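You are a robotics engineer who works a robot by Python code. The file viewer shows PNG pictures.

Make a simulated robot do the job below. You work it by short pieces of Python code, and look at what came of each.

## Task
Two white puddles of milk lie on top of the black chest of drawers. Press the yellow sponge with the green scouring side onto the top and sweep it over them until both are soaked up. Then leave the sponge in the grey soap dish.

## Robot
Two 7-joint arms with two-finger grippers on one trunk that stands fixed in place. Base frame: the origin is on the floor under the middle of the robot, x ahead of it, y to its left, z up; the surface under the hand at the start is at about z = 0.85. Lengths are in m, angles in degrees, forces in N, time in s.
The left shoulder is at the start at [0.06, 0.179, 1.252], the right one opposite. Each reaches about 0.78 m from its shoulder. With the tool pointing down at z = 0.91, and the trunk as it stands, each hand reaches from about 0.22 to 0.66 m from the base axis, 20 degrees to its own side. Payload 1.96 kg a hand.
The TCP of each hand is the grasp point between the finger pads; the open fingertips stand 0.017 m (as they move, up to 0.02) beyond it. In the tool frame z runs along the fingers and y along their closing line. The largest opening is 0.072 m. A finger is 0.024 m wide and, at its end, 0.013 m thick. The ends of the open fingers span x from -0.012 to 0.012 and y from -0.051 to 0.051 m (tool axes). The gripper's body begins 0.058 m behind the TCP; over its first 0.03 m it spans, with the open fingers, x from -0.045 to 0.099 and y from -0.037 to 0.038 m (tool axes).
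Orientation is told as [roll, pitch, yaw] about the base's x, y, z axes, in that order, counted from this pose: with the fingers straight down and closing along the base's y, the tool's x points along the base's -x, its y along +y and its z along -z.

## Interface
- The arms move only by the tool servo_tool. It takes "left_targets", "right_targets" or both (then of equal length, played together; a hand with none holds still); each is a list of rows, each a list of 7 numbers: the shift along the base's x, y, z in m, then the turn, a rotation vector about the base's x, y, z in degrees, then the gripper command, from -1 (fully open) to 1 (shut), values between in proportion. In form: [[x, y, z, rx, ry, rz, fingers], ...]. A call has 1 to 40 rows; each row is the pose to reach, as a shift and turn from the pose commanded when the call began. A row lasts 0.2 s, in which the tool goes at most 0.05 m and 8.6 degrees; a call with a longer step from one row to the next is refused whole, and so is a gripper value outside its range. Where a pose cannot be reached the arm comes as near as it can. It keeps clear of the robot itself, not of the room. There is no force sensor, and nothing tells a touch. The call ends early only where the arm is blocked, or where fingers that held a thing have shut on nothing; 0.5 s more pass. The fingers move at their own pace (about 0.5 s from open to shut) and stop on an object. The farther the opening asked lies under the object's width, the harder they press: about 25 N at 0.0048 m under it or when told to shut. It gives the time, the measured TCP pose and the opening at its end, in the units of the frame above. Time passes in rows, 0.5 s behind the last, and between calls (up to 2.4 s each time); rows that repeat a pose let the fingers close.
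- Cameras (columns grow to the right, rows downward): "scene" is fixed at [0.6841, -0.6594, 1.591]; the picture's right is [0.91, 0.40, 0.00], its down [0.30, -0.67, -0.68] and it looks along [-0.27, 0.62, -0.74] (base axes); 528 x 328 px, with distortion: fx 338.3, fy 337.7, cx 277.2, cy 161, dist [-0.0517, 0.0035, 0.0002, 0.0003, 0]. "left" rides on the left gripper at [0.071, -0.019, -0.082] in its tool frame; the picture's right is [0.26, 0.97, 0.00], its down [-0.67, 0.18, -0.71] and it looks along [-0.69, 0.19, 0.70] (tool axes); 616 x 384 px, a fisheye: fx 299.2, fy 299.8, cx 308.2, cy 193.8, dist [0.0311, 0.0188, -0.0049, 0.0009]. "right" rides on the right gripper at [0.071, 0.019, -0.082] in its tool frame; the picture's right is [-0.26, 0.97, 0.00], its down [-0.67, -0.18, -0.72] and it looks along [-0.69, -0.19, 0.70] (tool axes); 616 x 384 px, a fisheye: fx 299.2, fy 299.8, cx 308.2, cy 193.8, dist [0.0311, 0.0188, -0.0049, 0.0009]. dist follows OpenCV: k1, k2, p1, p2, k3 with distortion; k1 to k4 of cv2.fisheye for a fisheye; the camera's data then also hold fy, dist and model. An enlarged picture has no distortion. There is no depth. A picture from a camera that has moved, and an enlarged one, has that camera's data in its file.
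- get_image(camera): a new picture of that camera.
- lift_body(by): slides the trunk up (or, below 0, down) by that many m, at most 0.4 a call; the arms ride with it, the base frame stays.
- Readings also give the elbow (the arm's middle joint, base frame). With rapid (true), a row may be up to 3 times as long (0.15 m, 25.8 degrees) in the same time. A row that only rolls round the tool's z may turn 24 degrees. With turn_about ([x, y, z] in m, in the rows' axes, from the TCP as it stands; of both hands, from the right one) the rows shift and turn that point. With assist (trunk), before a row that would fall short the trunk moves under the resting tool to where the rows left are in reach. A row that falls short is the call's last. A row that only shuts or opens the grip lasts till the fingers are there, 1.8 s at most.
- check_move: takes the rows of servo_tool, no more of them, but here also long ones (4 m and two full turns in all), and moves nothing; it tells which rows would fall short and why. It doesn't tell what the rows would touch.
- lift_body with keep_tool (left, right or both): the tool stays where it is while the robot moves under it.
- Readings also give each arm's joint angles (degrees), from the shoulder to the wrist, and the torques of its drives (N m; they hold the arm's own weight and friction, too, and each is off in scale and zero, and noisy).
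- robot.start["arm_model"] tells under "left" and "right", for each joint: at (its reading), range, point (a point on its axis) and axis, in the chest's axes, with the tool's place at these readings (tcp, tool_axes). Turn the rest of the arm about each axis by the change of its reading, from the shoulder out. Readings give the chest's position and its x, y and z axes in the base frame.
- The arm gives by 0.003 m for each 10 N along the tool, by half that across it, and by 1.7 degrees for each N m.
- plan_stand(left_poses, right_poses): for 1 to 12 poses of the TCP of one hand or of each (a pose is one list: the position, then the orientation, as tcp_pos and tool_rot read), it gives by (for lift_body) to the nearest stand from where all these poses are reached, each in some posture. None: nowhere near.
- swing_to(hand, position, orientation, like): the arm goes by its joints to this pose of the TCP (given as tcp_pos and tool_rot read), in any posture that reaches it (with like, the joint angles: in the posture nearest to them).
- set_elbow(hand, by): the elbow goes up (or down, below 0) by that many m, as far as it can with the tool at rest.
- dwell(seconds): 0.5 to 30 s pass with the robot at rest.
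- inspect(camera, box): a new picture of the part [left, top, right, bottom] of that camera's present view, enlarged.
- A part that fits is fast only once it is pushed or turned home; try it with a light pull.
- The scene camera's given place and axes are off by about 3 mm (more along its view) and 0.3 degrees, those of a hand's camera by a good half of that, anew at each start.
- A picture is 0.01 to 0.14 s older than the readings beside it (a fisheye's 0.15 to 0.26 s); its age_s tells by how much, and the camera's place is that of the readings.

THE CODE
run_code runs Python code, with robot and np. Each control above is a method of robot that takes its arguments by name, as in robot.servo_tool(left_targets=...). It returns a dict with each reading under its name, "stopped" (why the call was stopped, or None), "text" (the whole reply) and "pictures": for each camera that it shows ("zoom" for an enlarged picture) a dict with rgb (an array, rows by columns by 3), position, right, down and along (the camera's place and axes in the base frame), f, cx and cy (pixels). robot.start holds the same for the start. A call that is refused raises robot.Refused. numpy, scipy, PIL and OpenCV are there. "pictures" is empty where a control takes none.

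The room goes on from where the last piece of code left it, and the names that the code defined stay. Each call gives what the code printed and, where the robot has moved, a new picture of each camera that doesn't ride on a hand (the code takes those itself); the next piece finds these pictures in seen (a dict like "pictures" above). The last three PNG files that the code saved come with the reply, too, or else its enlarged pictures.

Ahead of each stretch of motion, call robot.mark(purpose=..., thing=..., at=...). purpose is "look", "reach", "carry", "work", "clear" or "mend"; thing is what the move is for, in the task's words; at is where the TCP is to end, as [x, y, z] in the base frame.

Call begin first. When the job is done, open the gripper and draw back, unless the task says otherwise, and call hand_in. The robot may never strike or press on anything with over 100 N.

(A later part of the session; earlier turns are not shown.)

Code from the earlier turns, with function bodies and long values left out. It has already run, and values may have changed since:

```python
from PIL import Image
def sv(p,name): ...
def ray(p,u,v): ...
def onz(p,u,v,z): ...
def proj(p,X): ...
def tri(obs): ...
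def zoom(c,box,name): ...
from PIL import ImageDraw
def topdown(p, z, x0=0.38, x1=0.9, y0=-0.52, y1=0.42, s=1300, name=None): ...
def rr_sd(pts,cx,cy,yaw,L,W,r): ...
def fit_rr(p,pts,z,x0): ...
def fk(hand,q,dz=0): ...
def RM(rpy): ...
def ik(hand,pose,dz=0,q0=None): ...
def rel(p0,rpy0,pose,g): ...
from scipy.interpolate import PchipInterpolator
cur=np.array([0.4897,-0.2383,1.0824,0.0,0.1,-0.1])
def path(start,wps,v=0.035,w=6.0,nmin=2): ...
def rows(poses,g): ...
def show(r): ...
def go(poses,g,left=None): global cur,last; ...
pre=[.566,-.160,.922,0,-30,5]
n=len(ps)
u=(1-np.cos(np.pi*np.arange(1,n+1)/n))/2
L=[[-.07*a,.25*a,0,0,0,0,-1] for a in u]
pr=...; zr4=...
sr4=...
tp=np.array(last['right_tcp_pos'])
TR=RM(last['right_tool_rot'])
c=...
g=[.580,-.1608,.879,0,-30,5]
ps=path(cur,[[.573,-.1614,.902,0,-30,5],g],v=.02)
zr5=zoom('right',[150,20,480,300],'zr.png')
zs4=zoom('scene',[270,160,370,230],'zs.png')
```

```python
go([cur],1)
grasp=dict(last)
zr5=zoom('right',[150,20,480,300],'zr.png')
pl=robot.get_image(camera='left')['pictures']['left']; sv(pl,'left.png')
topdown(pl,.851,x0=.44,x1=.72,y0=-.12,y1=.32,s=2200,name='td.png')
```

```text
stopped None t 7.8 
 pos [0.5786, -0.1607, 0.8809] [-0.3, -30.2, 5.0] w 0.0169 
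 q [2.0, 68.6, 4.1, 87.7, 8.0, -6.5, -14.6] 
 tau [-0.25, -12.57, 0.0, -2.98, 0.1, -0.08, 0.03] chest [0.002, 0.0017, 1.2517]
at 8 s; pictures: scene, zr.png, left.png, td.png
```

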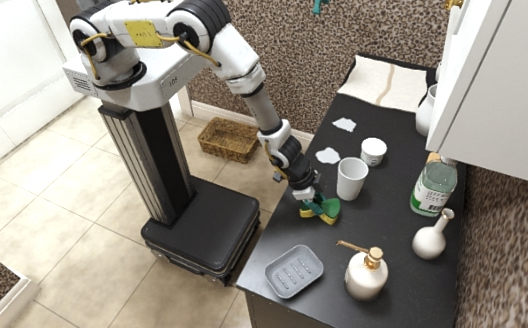

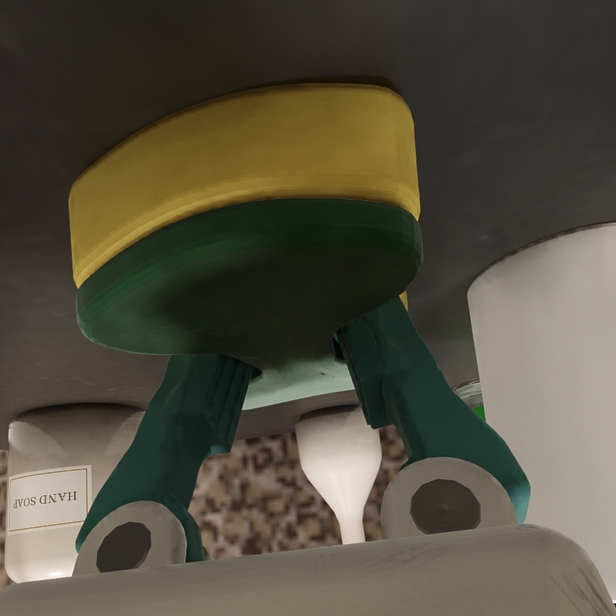

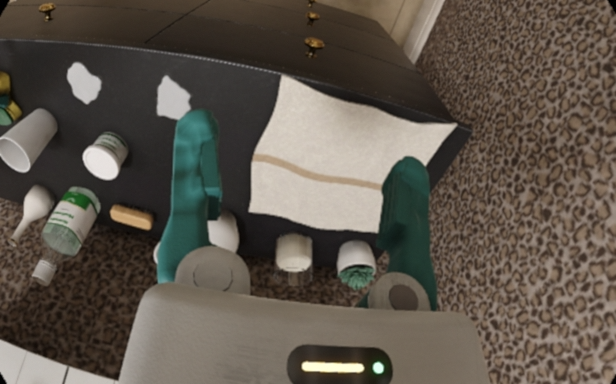

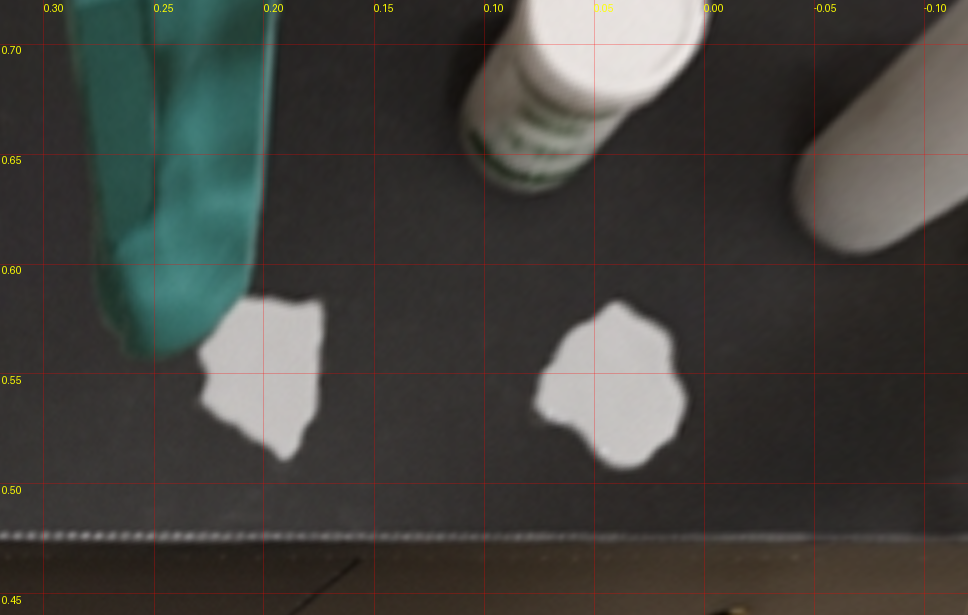

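```python
zs4=zoom('scene',[275,175,365,232],'zs.png')
zl4=zoom('left',[0,60,70,140],'zl.png')
print(last['text'])
```

```text
clock: 7.8
left_tcp_pos: [0.3825, 0.3655, 1.155]
left_tool_rot: [0.1, 0.0, 0.0]
left_width: 0.0724
left_joint angles: [19.9, 14.4, -11.4, 112.7, 3.5, 53.2, -33.0]
left_joint torques: [0.26, -9.84, -0.73, -5.59, -0.06, -0.11, -0.12]
left_elbow: [0.153, 0.2196, 1.5061]
right_tcp_pos: [0.5786, -0.1607, 0.8809]
right_tool_rot: [-0.3, -30.2, 5.0]
right_width: 0.0169
right_joint angles: [2.0, 68.6, 4.1, 87.7, 8.0, -6.5, -14.6]
right_joint torques: [-0.25, -12.57, 0.0, -2.98, 0.1, -0.08, 0.03]
right_elbow: [0.3207, -0.1821, 1.3173]
right joints allow a turn about the tool's z of: [310.0, -290.0]
trunk travel left (down, up): [-0.797, 0.193]
chest position: [0.002, 0.0017, 1.2517]
chest axes: [[1.0, 0.0, -0.0018], [0.0, 1.0, -0.0006], [0.0018, 0.0006, 1.0]]
at 8 s; pictures: zs.png, zl.png
```

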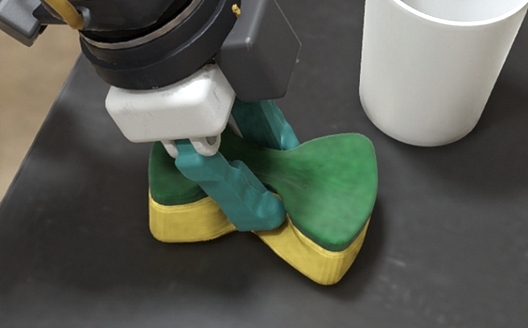

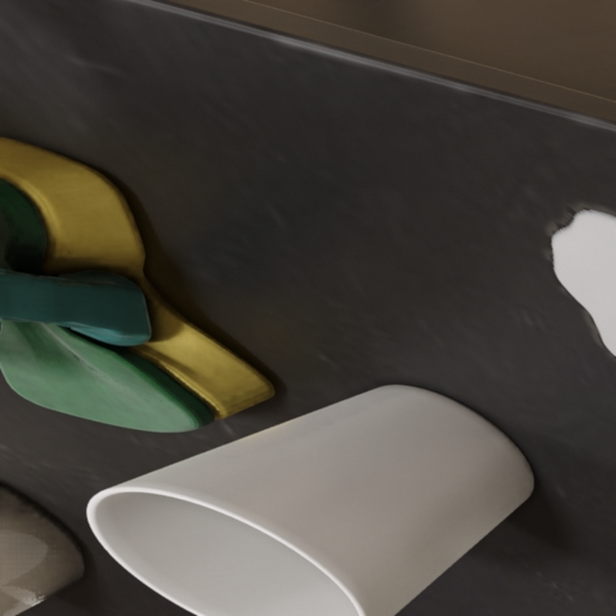

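```python
wps=[[.570,-.160,.897,0,-30,5],[.532,-.135,.908,0,-30,7],[.519,-.075,.908,0,-30,11],[.526,-.03,.897,0,-30,14],[.532,-.017,.883,0,-30,15]]
ps=path(cur,wps,v=.024)
def clear(ps):
    out=[]
    for p in ps:
        c,s=np.cos(np.radians(p[5])),np.sin(np.radians(p[5]))
        out.append(rr_sd(np.array([[.632,-.066],[.662,.082]]),p[0]+.004*c,p[1]+.004*s,p[5],.104,.068,.008)-[.034,.037])
    return np.array(out).min(0)
print(len(ps),clear(ps))
c=robot.check_move(right_targets=rows(ps,0))['text']; print(c)
if 'every row' in c:
    robot.mark(purpose='carry',thing='yellow sponge',at=[.532,-.017,.883])
    go(ps,0.0)
    zr5=zoom('right',[150,20,480,300],'zr.png')
    zs4=zoom('scene',[275,115,385,200],'zs.png')
    zl4=zoom('left',[10,40,130,130],'zl.png')
```

```text
11 [0.0155 0.0643]
every row is in reach
stopped None t 10.9 
 pos [0.5288, -0.0162, 0.8852] [0.0, -30.2, 15.3] w 0.0364 
 q [-19.0, 65.9, 1.2, 94.1, 17.2, -10.8, -13.8] 
 tau [0.3, -13.71, 0.41, -3.33, -0.08, -0.57, 0.01] chest [0.0025, 0.0017, 1.2508]
at 11 s; pictures: scene, zr.png, zs.png, zl.png
```

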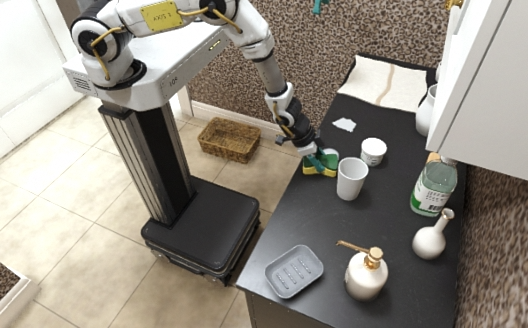

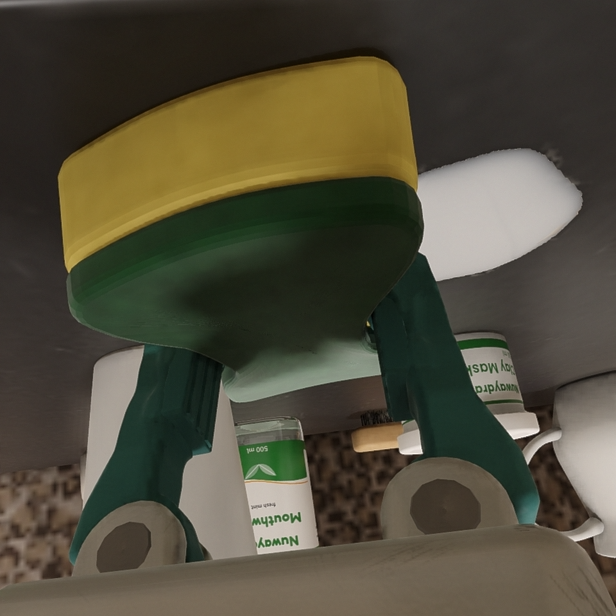

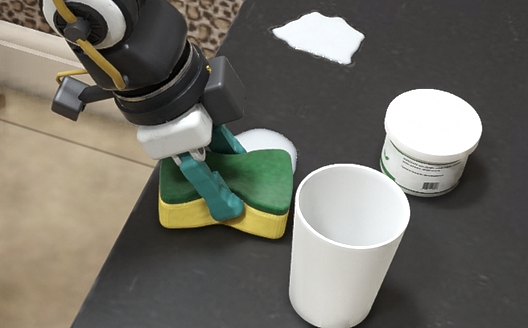

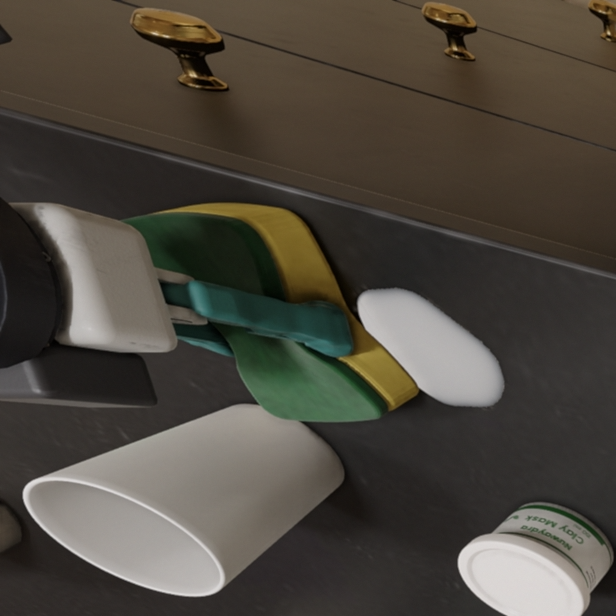

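```python
def maps():
    a=robot.inspect(camera='left',box=[30,30,220,160])['pictures']['zoom']
    b=robot.inspect(camera='scene',box=[285,95,405,195])['pictures']['zoom']
    topdown(a,.851,x0=.44,x1=.70,y0=-.10,y1=.32,s=2200,name='tdl.png')
    topdown(b,.853,x0=.44,x1=.70,y0=-.10,y1=.32,s=2200,name='tds.png')
    sv(robot.get_image(camera='right')['pictures']['right'],'right.png')
maps()
```

```text
at 11 s; pictures: tdl.png, tds.png, right.png
```

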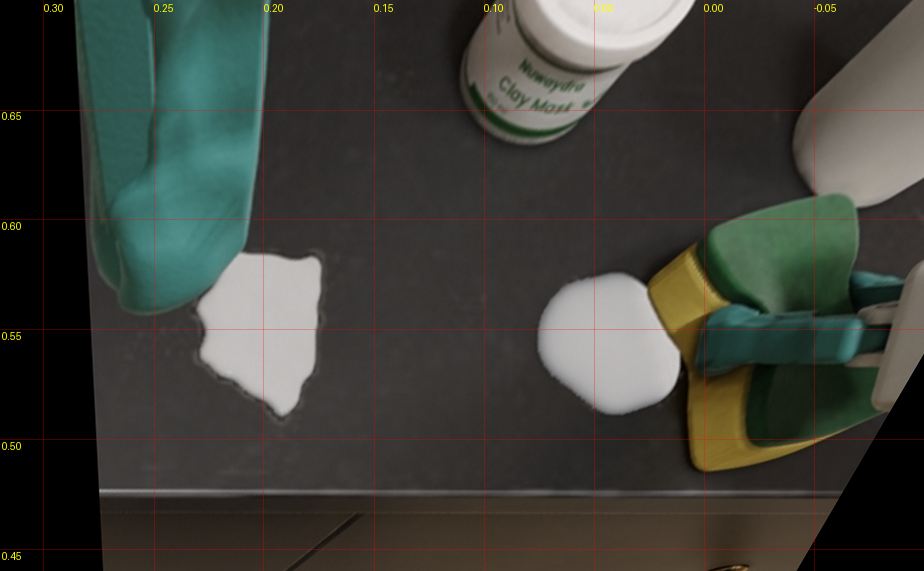

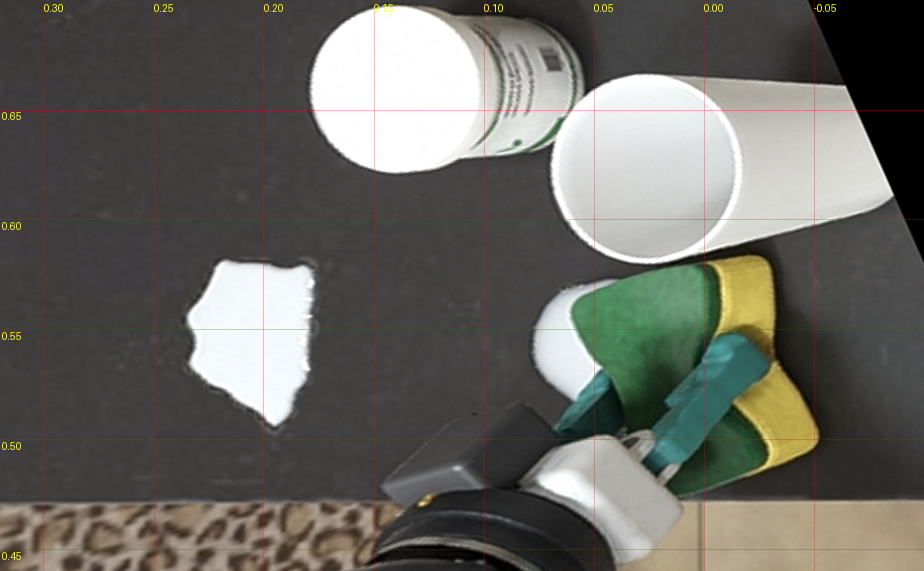

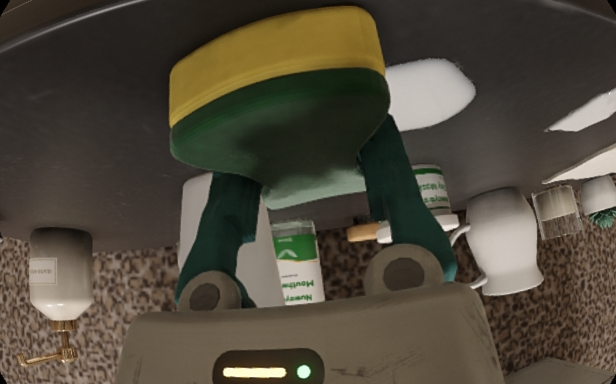

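```python
wps=[[.538,-.004,.8755,0,-30,15],[.544,.02,.8745,0,-30,16],[.545,.07,.8745,0,-30,19],[.547,.125,.8745,0,-30,23]]
ps=path(cur,wps,v=.009)
print(len(ps),clear(ps))
c=robot.check_move(right_targets=rows(ps,0))['text']; print(c)
if 'every row' in c:
    robot.mark(purpose='work',thing='puddles of milk',at=[.547,.125,.875])
    go(ps,0.0)
    maps()
```

```text
19 [0.0177 0.0173]
every row is in reach
stopped None t 15.7 
 pos [0.5459, 0.1263, 0.8764] [-0.1, -29.9, 23.0] w 0.0355 
 q [-42.3, 78.0, -13.0, 68.0, 27.1, 6.3, -6.5] 
 tau [-1.17, -12.67, -0.7, -4.36, 0.12, -0.11, 0.04] chest [0.0017, 0.0, 1.2503]
at 16 s; pictures: scene, tdl.png, tds.png, right.png
```

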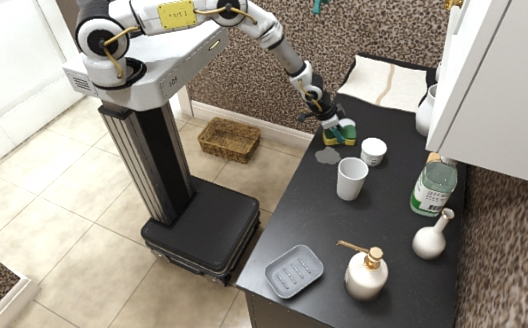

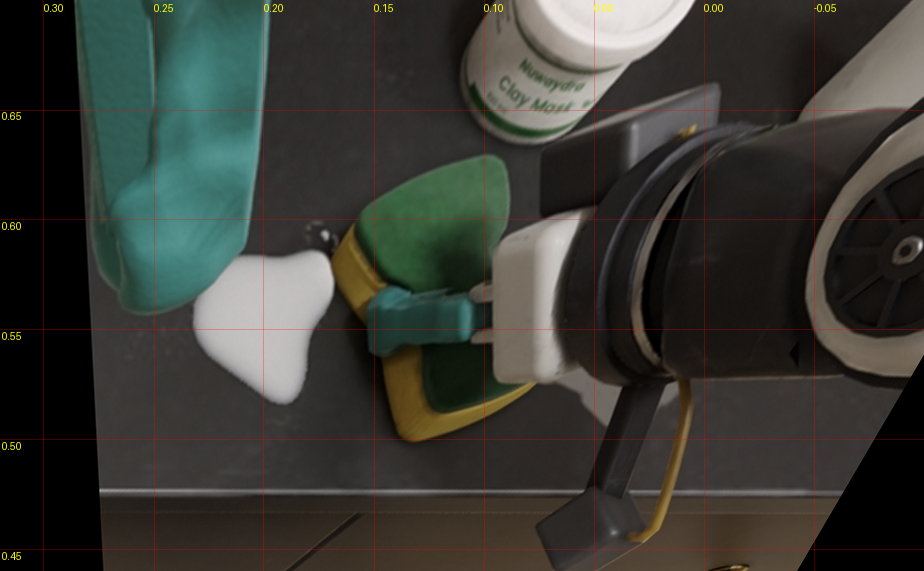

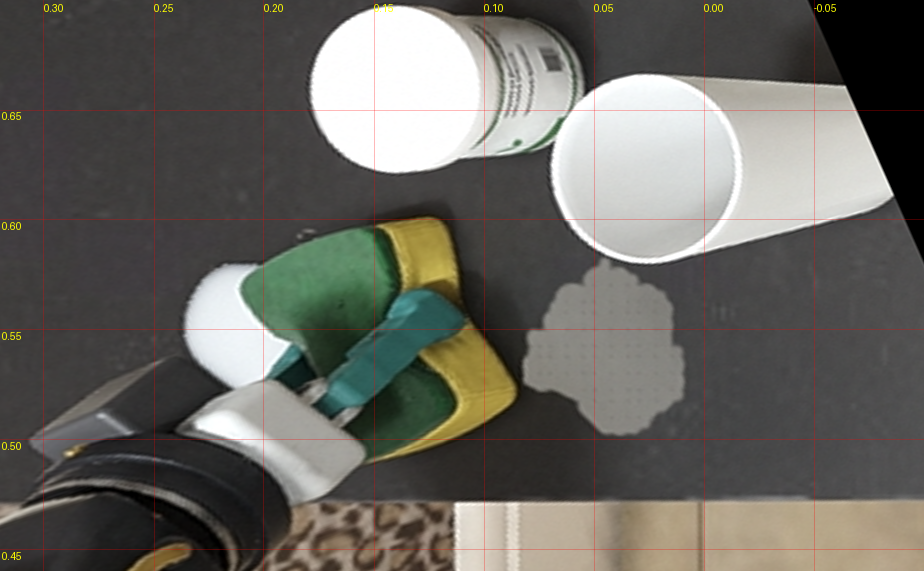

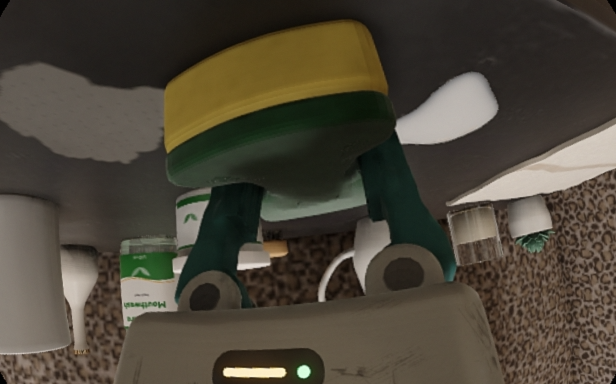

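```python
zs4=zoom('scene',[300,112,385,172],'zs.png')
zl4=zoom('left',[115,65,195,135],'zl.png')
zr5=zoom('right',[0,20,260,220],'zr.png')
```

```text
at 16 s; pictures: zs.png, zl.png, zr.png
```

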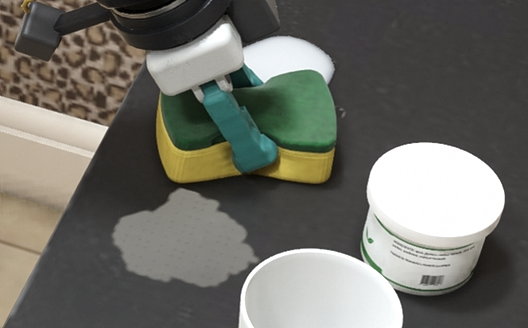

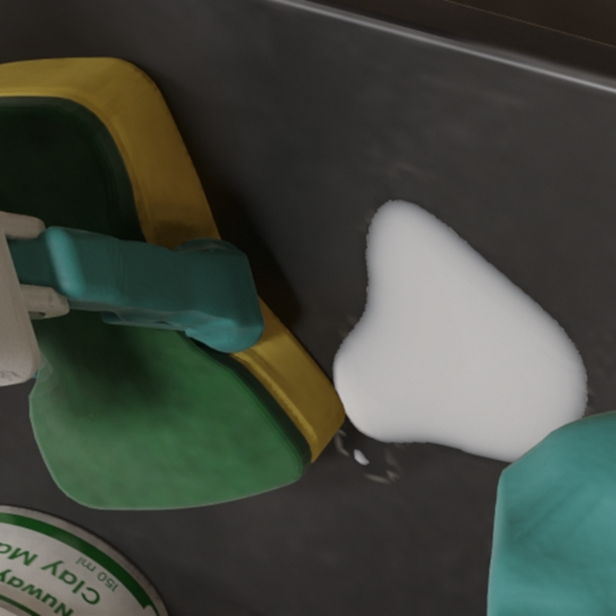

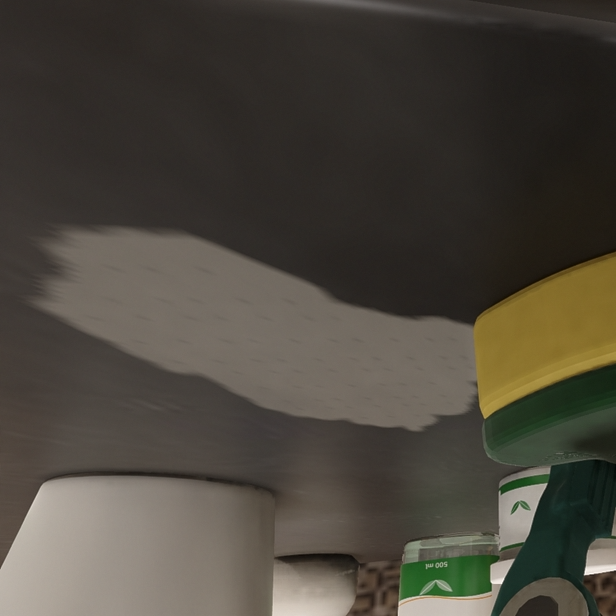

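```python
for ye,yw,x in [(.23,32,.549),(.24,33,.549),(.25,34,.549),(.26,35,.549)]:
    wps=[[.551,.16,.873,0,-30,25],[.551,.20,.873,0,-30,29],[x,ye,.873,0,-30,yw]]
    ps=path(cur,wps,v=.009)
    print(ye,robot.check_move(right_targets=rows(ps,0))['text'])
    for dz in [0,-.04,-.08,-.12]:
        q,e,er=ik('right',np.array(wps[-1]),dz,np.array(last['right_joint angles'])); print('   ',dz,q.round(0),round(e,1),round(er,1))
tp=np.array(last['right_tcp_pos']);TR=RM(last['right_tool_rot'])
for zz,pts,yy in [(zs4,[(240,171),(250,172),(265,167),(276,158)],-.027),(zl4,[(240,247),(255,275),(262,325),(245,348)],.027)]:
    for u,v in pts:
        o,d=ray(zz,u,v); n=TR[:,1]; t=(yy-(o-tp)@n)/(d@n); X=o+t*d; print(X,TR.T@(X-tp))
```

```text
0.23 every row is in reach
    0 [-46. 100. -22.  24.  21.  28.   7.] 0.0 0.0
    -0.04 [-49.  88. -20.  41.  23.  25.   2.] 0.0 0.0
    -0.08 [-50.  79. -19.  49.  23.  25.   0.] 0.0 0.0
    -0.12 [-51.  73. -19.  54.  23.  27.  -0.] 0.0 0.0
0.24 every row is in reach
    0 [-44. 105. -14.  14.   9.  32.  12.] 2.5 0.4
    -0.04 [-49.  90. -20.  35.  22.  27.   3.] 0.0 0.0
    -0.08 [-50.  81. -20.  44.  23.  27.   1.] 0.0 0.0
    -0.12 [-51.  75. -20.  50.  22.  28.   0.] 0.0 0.0
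0.25 right hand would fall short: row 15, 16 (row 15: the arm is stretched; short by 0.006 m and 1.0 degrees; the last pose is in reach with the trunk moved by -0.05 m; with assist the robot looks for a place from which the rows are in reach)
    0 [-43. 104.  -5.  14.  -1.  31.  13.] 7.0 1.2
    -0.04 [-48.  94. -21.  27.  21.  31.   5.] 0.0 0.0
    -0.08 [-50.  84. -20.  39.  22.  29.   2.] 0.0 0.0
    -0.12 [-51.  77. -20.  46.  22.  30.   1.] 0.0 0.0
0.26 right hand would fall short: row 15, 16, 17, 18 (row 15: the arm is stretched; short by 0.004 m and 0.0 degrees; the last pose is in reach with the trunk moved by -0.05 m; with assist the robot looks for a place from which the rows are in reach)
    0 [-43. 104.   1.  14.  -8.  31.  13.] 11.7 1.9
    -0.04 [-45. 100. -16.  14.  12.  36.   9.] 1.7 0.3
    -0.08 [-49.  87. -20.  33.  21.  32.   3.] 0.0 0.0
    -0.12 [-50.  79. -20.  41.  21.  33.   2.] 0.0 0.0
[0.5548 0.1007 0.8602] [ 0.0096 -0.027   0.0132]
[0.5601 0.103  0.8595] [ 0.005  -0.027   0.0167]
[0.5674 0.1061 0.8636] [-0.0039 -0.027   0.0171]
[0.5722 0.1081 0.8707] [-0.012  -0.027   0.0135]
[0.5378 0.1521 0.8533] [0.0093 0.027  0.0213]
[0.544  0.1548 0.8539] [0.0031 0.027  0.0242]
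[0.5524 0.1583 0.8619] [-0.0088  0.027   0.0217]
[0.5531 0.1587 0.8724] [-0.0147  0.027   0.013 ]
at 16 s; pictures: scene
```

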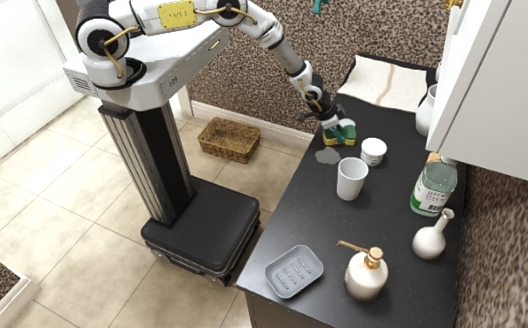

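```python
robot.mark(purpose='work',thing='puddles of milk',at=[.547,.26,.874])
last=robot.lift_body(by=-0.08,keep_tool='right'); show(last); print(last['left_tcp_pos'],last['right_elbow'])
wps=[[.551,.16,.8735,0,-30,25],[.551,.20,.873,0,-30,27],[.548,.26,.873,0,-30,30]]
ps=path(cur,wps,v=.009)
print(robot.check_move(right_targets=rows(ps,0))['text'])
zs4=zoom('scene',[300,112,385,172],'zs.png')
```

```text
stopped None t 18.4 
 pos [0.5461, 0.1267, 0.8767] [0.1, -29.9, 23.1] w 0.0414 
 q [-44.4, 64.1, -15.3, 78.6, 29.5, 10.3, -9.8] 
 tau [-0.42, -13.31, -1.66, -4.62, 0.1, -0.2, 0.05] chest [0.0013, 0.0019, 1.1718]
[0.3826, 0.367, 1.076] [0.2508, -0.0018, 1.2585]
every row is in reach
at 18 s; pictures: scene, zs.png
```

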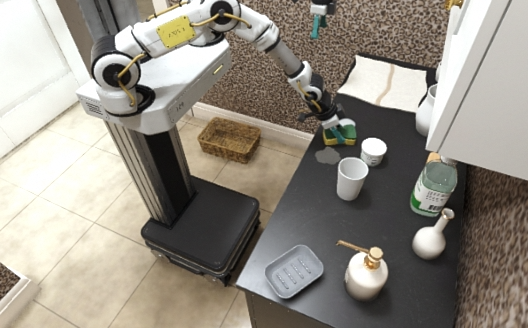

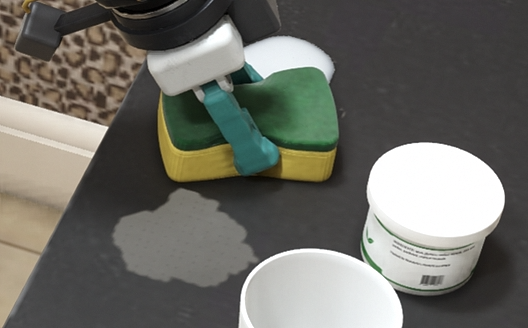

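```python
go(ps,0.0)
def maps():
    b=robot.inspect(camera='scene',box=[290,90,400,180])['pictures']['zoom']; sv(b,'zs.png')
    sv(robot.get_image(camera='left')['pictures']['left'],'left.png')
    sv(robot.get_image(camera='right')['pictures']['right'],'right.png')
    return b
b=maps()
```

```text
stopped None t 22.6 
 pos [0.5468, 0.2594, 0.8756] [-0.4, -29.9, 30.3] w 0.0356 
 q [-53.0, 86.6, -27.6, 35.1, 25.9, 32.9, 9.1] 
 tau [-0.97, -14.19, -1.22, -5.23, 0.24, -0.31, 0.05] chest [0.0013, 0.0017, 1.1718]
at 23 s; pictures: scene, zs.png, left.png, right.png
```

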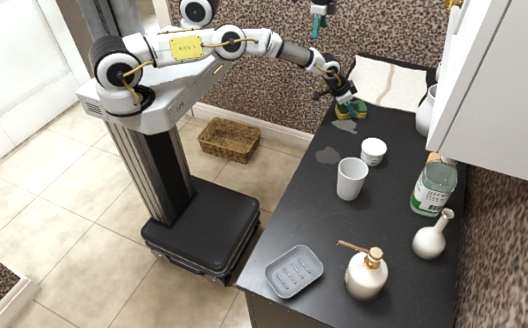

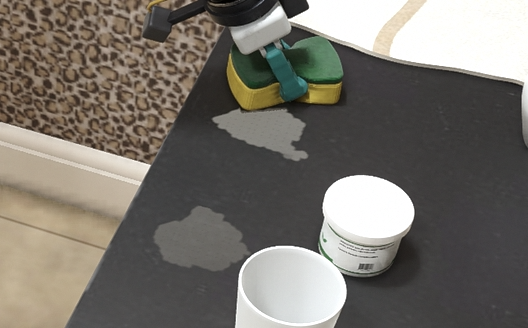

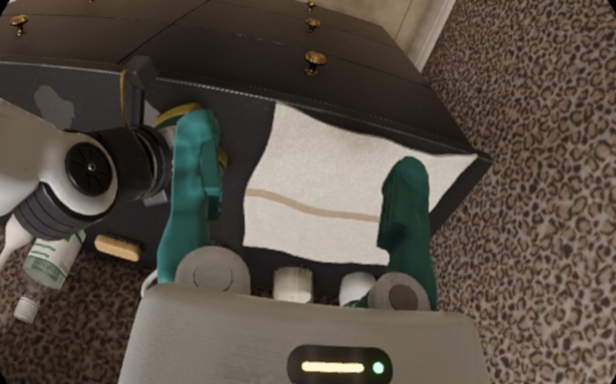

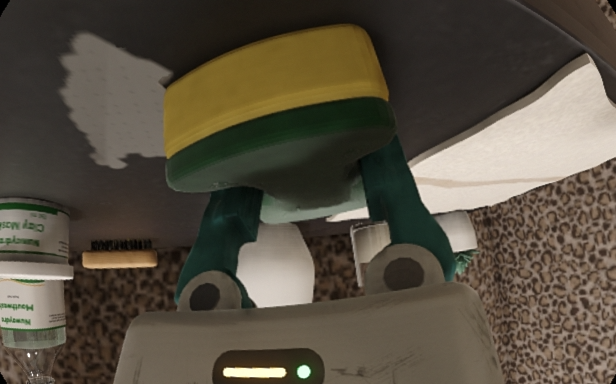

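```python
wps=[[.551,.21,.873,0,-30,27],[.552,.16,.873,0,-30,24],[.546,.10,.8735,0,-30,20],[.545,.04,.8735,0,-30,17],[.540,.002,.8735,0,-30,15],[.534,-.014,.874,0,-30,15]]
ps=path(cur,wps,v=.012)
print(len(ps),clear(ps))
c=robot.check_move(right_targets=rows(ps,0))['text']; print(c)
if 'every row' in c:
    robot.mark(purpose='work',thing='puddles of milk',at=[.534,-.014,.875])
    go(ps,0.0)
    b=maps()
```

```text
25 [0.0177 0.0173]
every row is in reach
stopped None t 27.9 
 pos [0.5335, -0.0135, 0.8765] [0.1, -30.5, 15.0] w 0.0356 
 q [-21.7, 53.1, -1.6, 101.0, 20.4, -4.7, -14.7] 
 tau [1.6, -10.55, -1.16, -2.4, -0.04, -0.14, -0.07] chest [0.0015, 0.0018, 1.1718]
at 28 s; pictures: scene, zs.png, left.png, right.png
```

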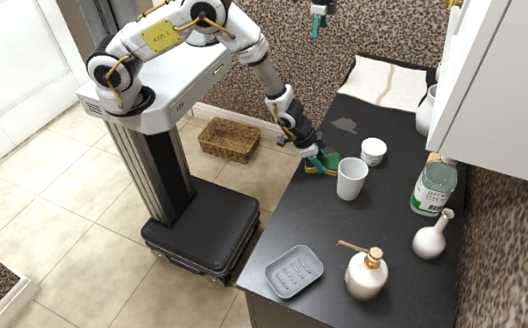

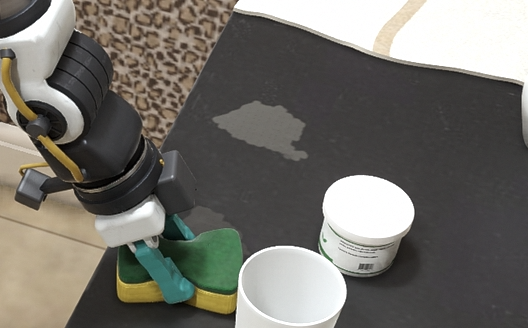

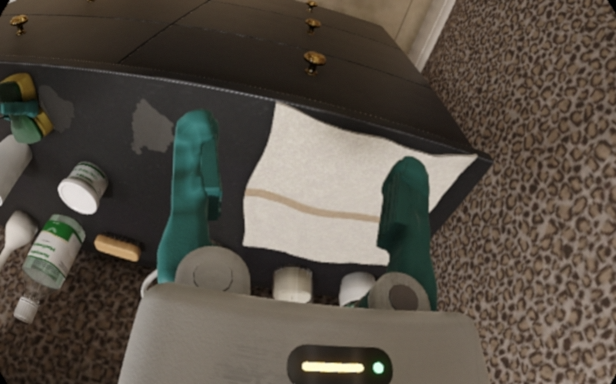

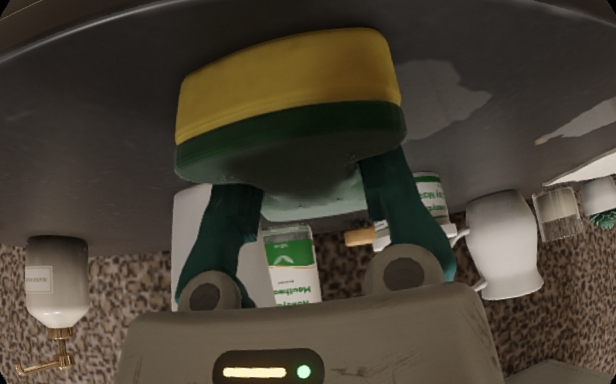

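```python
zs4=zoom('scene',[315,100,385,148],'zs.png')
zl4=zoom('left',[30,70,190,170],'zl.png')
zr5=zoom('right',[380,30,616,200],'zr.png')
```

```text
at 28 s; pictures: zs.png, zl.png, zr.png
```

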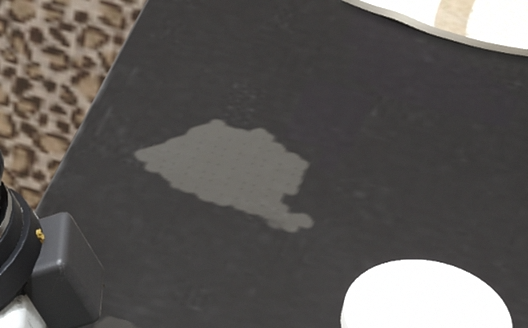

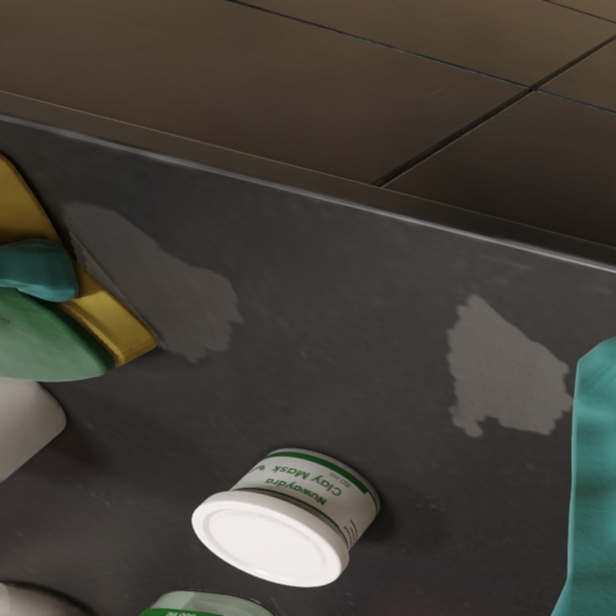

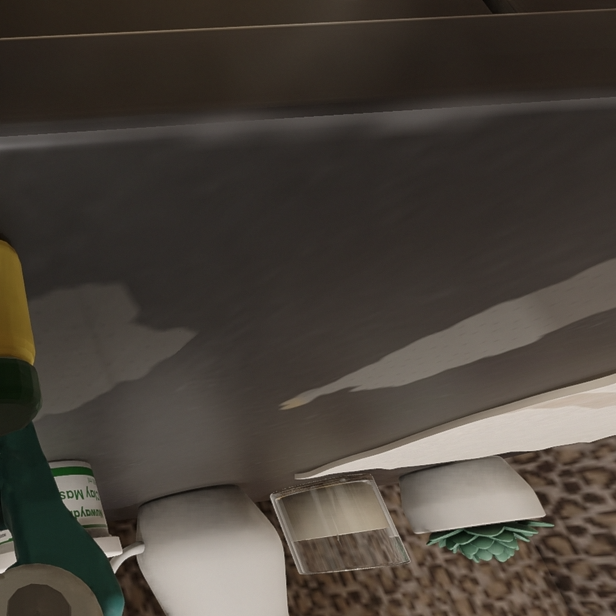

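```python
wps=[[.529,-.022,.895,0,-30,15],[.517,-.07,.915,0,-30,19],[.524,-.16,.925,0,-30,32],[.556,-.27,.928,0,-30,50],[.5825,-.350,.914,0,-30,59.3]]
ps=path(cur,wps,v=.03,w=5)
print(len(ps),clear(ps))
c=robot.check_move(right_targets=rows(list(ps)+[[.5825,-.350,.886,0,-30,59.3],[.55,-.39,.99,0,-30,55]],0))['text']; print(c)
if 'every row' in c:
    robot.mark(purpose='carry',thing='yellow sponge to the grey soap dish',at=[.582,-.350,.888])
    go(ps,0.0)
    zs5=zoom('scene',[235,220,345,305],'zs.png')
    pr=robot.get_image(camera='right')['pictures']['right']; sv(pr,'right.png')
    zs6=zoom('scene',[280,105,400,195],'zs2.png')
```

```text
15 [0.0166 0.064 ]
every row is in reach
stopped None t 32.2 
 pos [0.579, -0.3482, 0.9149] [0.0, -30.1, 59.3] w 0.0351 
 q [50.8, 77.0, 45.6, 59.7, -17.8, 53.5, -84.6] 
 tau [-0.07, -14.95, 4.94, -3.81, 0.39, -0.18, 0.06] chest [0.0028, -0.0008, 1.1708]
at 32 s; pictures: scene, zs.png, right.png, zs2.png
```

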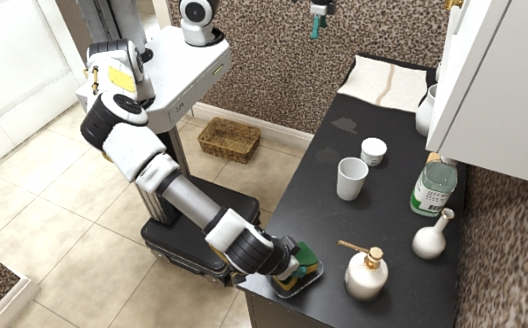

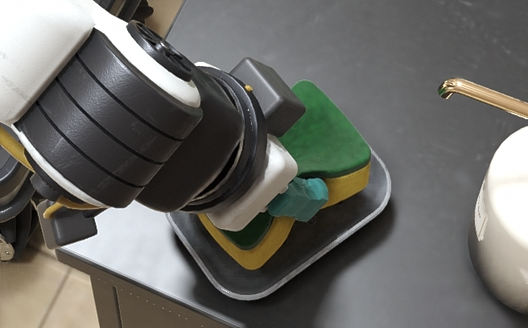

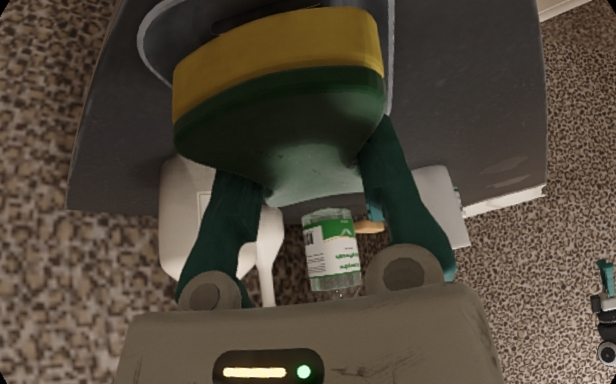

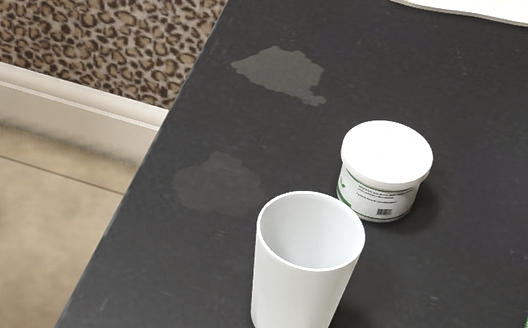

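```python
tp=np.array(last['right_tcp_pos']);TR=RM(last['right_tool_rot'])
a=np.radians(59.3); ex=np.array([np.cos(a),np.sin(a),0]); ey=np.array([-np.sin(a),np.cos(a),0])
for z in [.874,.877]:
    print(z,[(round((onz(pr,u,v,z)-tp)@ex,4),round((onz(pr,u,v,z)-tp)@ey,4)) for u,v in [(160,3),(142,22),(137,40),(140,55),(152,72),(170,89),(393,10),(394,50),(392,100)]])
print('cam in tool',TR.T@(pr['position']-tp))
print('dish centre rel',(np.array([.584,-.346,0])-tp)@ex,(np.array([.584,-.346,0])-tp)@ey)
for u,v,z in [(252,269,.887),(367,183,.887),(305,80,.916),(371,152,.916),(246,248,.916)]:
    X=onz(zs5,u,v,z)-np.array([.5855,-.345,0]); print(round(X@ex,4),round(X@ey,4))
```

```text
0.874 [(np.float64(-0.0596), np.float64(-0.0265)), (np.float64(-0.0564), np.float64(-0.0356)), (np.float64(-0.0511), np.float64(-0.042)), (np.float64(-0.0448), np.float64(-0.0459)), (np.float64(-0.0349), np.float64(-0.0482)), (np.float64(-0.0224), np.float64(-0.0487)), (np.float64(-0.0305), np.float64(0.0396)), (np.float64(-0.0092), np.float64(0.0402)), (np.float64(0.0293), np.float64(0.0402))]
0.877 [(np.float64(-0.0613), np.float64(-0.0248)), (np.float64(-0.0583), np.float64(-0.0335)), (np.float64(-0.0531), np.float64(-0.0397)), (np.float64(-0.0471), np.float64(-0.0434)), (np.float64(-0.0376), np.float64(-0.0456)), (np.float64(-0.0256), np.float64(-0.0461)), (np.float64(-0.0334), np.float64(0.0387)), (np.float64(-0.013), np.float64(0.0393)), (np.float64(0.0241), np.float64(0.0393))]
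cam in tool [ 0.0718  0.0173 -0.082 ]
dish centre rel 0.0044443895870711824 -0.00317606693857882
-0.0419 -0.0306
0.0419 -0.0291
0.0425 0.032
0.0448 -0.0252
-0.0451 -0.0285
at 32 s; pictures: none, as the robot has not moved
```

```python
ps=path(cur,[[.5835,-.3512,.893,0,-30,59.3]],v=.02)
go(ps,0.0)
zs5=zoom('scene',[235,220,345,305],'zs.png')
pr=robot.get_image(camera='right')['pictures']['right']; sv(pr,'right.png')
```

```text
stopped None t 33.5 
 pos [0.5818, -0.3501, 0.8958] [0.0, -30.2, 59.5] w 0.0351 
 q [49.5, 80.4, 45.0, 56.2, -18.0, 53.6, -86.2] 
 tau [0.68, -15.28, 4.24, -3.66, 0.37, -0.1, 0.04] chest [0.0027, -0.0008, 1.1708]
at 34 s; pictures: scene, zs.png, right.png
```

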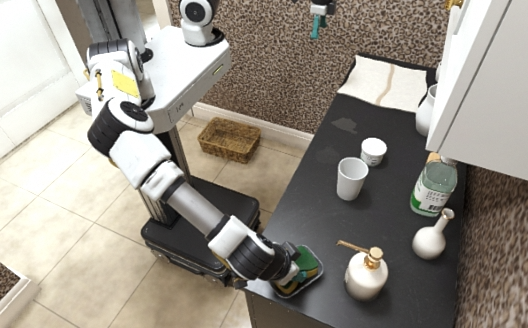

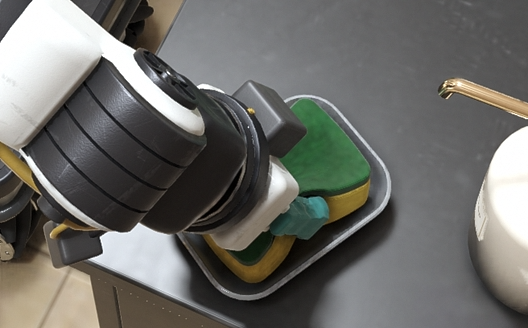

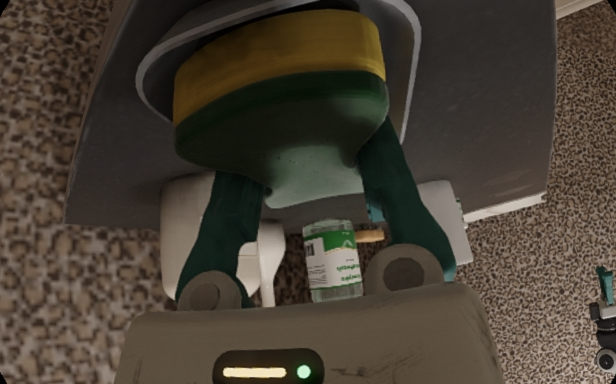

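```python
robot.mark(purpose='clear',thing='yellow sponge',at=[.53,-.37,1.01])
go([cur-np.array([0,0,.001,0,0,0])],-1)
zs5=zoom('scene',[235,220,345,305],'zs.png')
pr=robot.get_image(camera='right')['pictures']['right']; sv(pr,'right.png')
```

```text
stopped None t 34.4 
 pos [0.5809, -0.3503, 0.8931] [0.1, -30.2, 59.5] w 0.0721 
 q [49.5, 80.5, 45.0, 56.2, -18.0, 53.5, -86.2] 
 tau [0.31, -15.58, 4.63, -3.67, 0.49, -0.06, 0.01] chest [0.0028, -0.0009, 1.1708]
at 34 s; pictures: scene, zs.png, right.png
```

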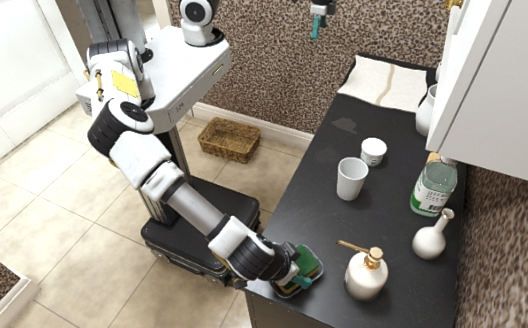

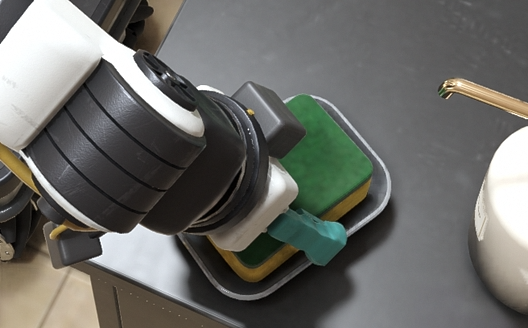

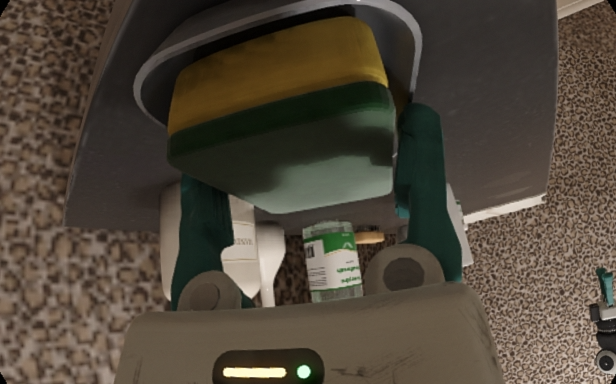

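```python
ps=path(cur,[[.578,-.360,.93,0,-30,59.3],[.54,-.35,.985,0,-27,48],[.47,-.31,1.03,0,-22,25]],v=.03,w=6)
c=robot.check_move(right_targets=rows(ps,-1))['text']; print(len(ps),c)
if 'every row' in c:
    robot.mark(purpose='clear',thing='yellow sponge',at=[.47,-.31,1.03])
    go(ps,-1)
    zs5=zoom('scene',[250,238,340,302],'zs.png')
    pr=robot.get_image(camera='right')['pictures']['right']; sv(pr,'right.png')
    zs6=zoom('scene',[270,95,410,225],'zs2.png')
```

```text
10 every row is in reach
stopped None t 36.8 
 pos [0.4684, -0.3091, 1.0307] [0.0, -22.0, 24.6] w 0.0721 
 q [61.3, 29.2, 41.9, 113.3, -4.4, 29.6, -46.9] 
 tau [-0.05, -8.75, 2.31, -5.55, 0.12, -0.26, 0.03] chest [0.0006, -0.0001, 1.1727]
at 37 s; pictures: scene, zs.png, right.png, zs2.png
```

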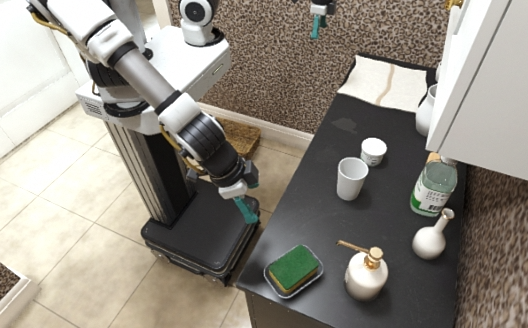

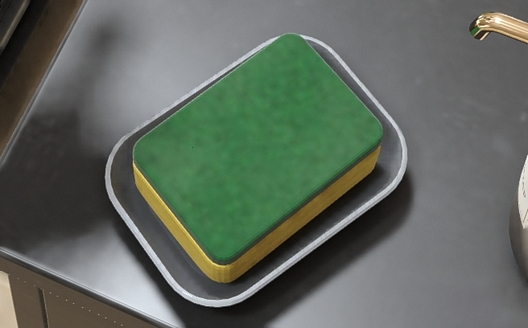

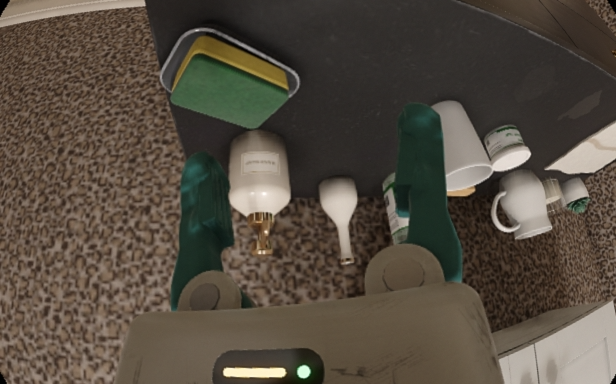

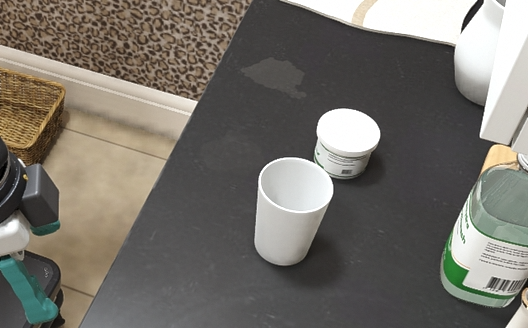

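```python
zr6=zoom('right',[150,15,310,140],'zr.png')
zl6=zoom('left',[0,60,250,200],'zl.png')
pts=[(133,155),(138,141),(205,90),(278,37),(290,33),(303,39),(340,80),(380,122),(382,133),(376,143),(305,198),(235,256),(220,260),(208,253),(170,208)]
for z in [.886,.89,.894,.898]: print(z,fit_rr(zs5,pts,z,[.585,-.346,59,.095,.065,.008]))
print(tri([(zs5,289,29),(pr,290,96)]),tri([(zs5,388,132),(pr,252,130)]),tri([(zs5,220,267),(pr,169,101)]))
```

```text
0.886 (array([ 0.5831, -0.3398, 62.2352,  0.0965,  0.0654,  0.008 ]), np.float64(0.0004972678963716965))
0.89 (array([ 0.5836, -0.3416, 62.2352,  0.096 ,  0.065 ,  0.008 ]), np.float64(0.0004944451665612904))
0.894 (array([ 0.5842, -0.3434, 62.2352,  0.0954,  0.0647,  0.0079]), np.float64(0.0004916249927047495))
0.898 (array([ 0.5848, -0.3452, 62.2352,  0.0949,  0.0643,  0.0079]), np.float64(0.0004888038761429372))
(array([ 0.5771, -0.2901,  0.895 ]), [0.0017, 0.0017]) (array([ 0.6336, -0.321 ,  0.8944]), [0.0039, 0.0039]) (array([ 0.589 , -0.4017,  0.8912]), [0.0026, 0.0026])
at 37 s; pictures: zr.png, zl.png
```

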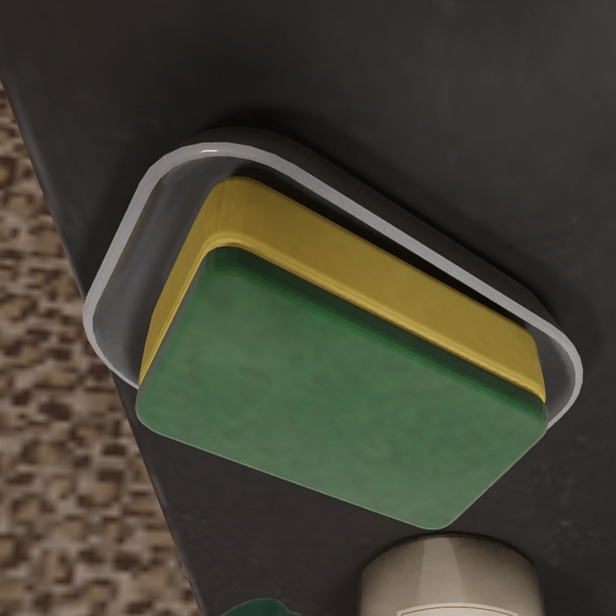

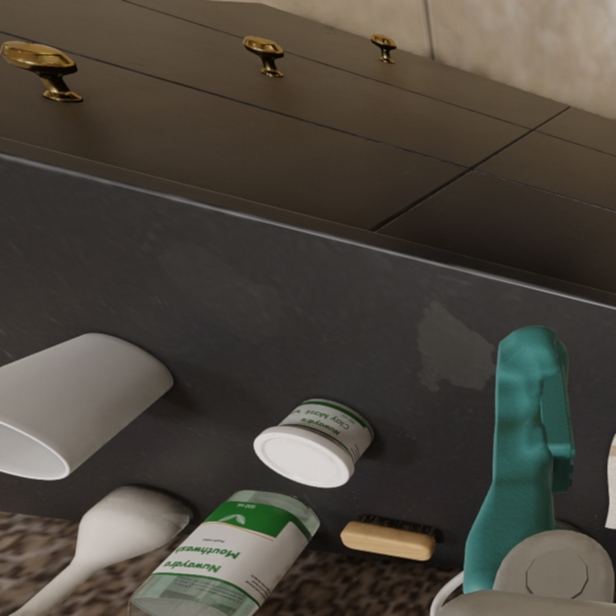

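Request:
hand_in()

```text
Handed in.
```

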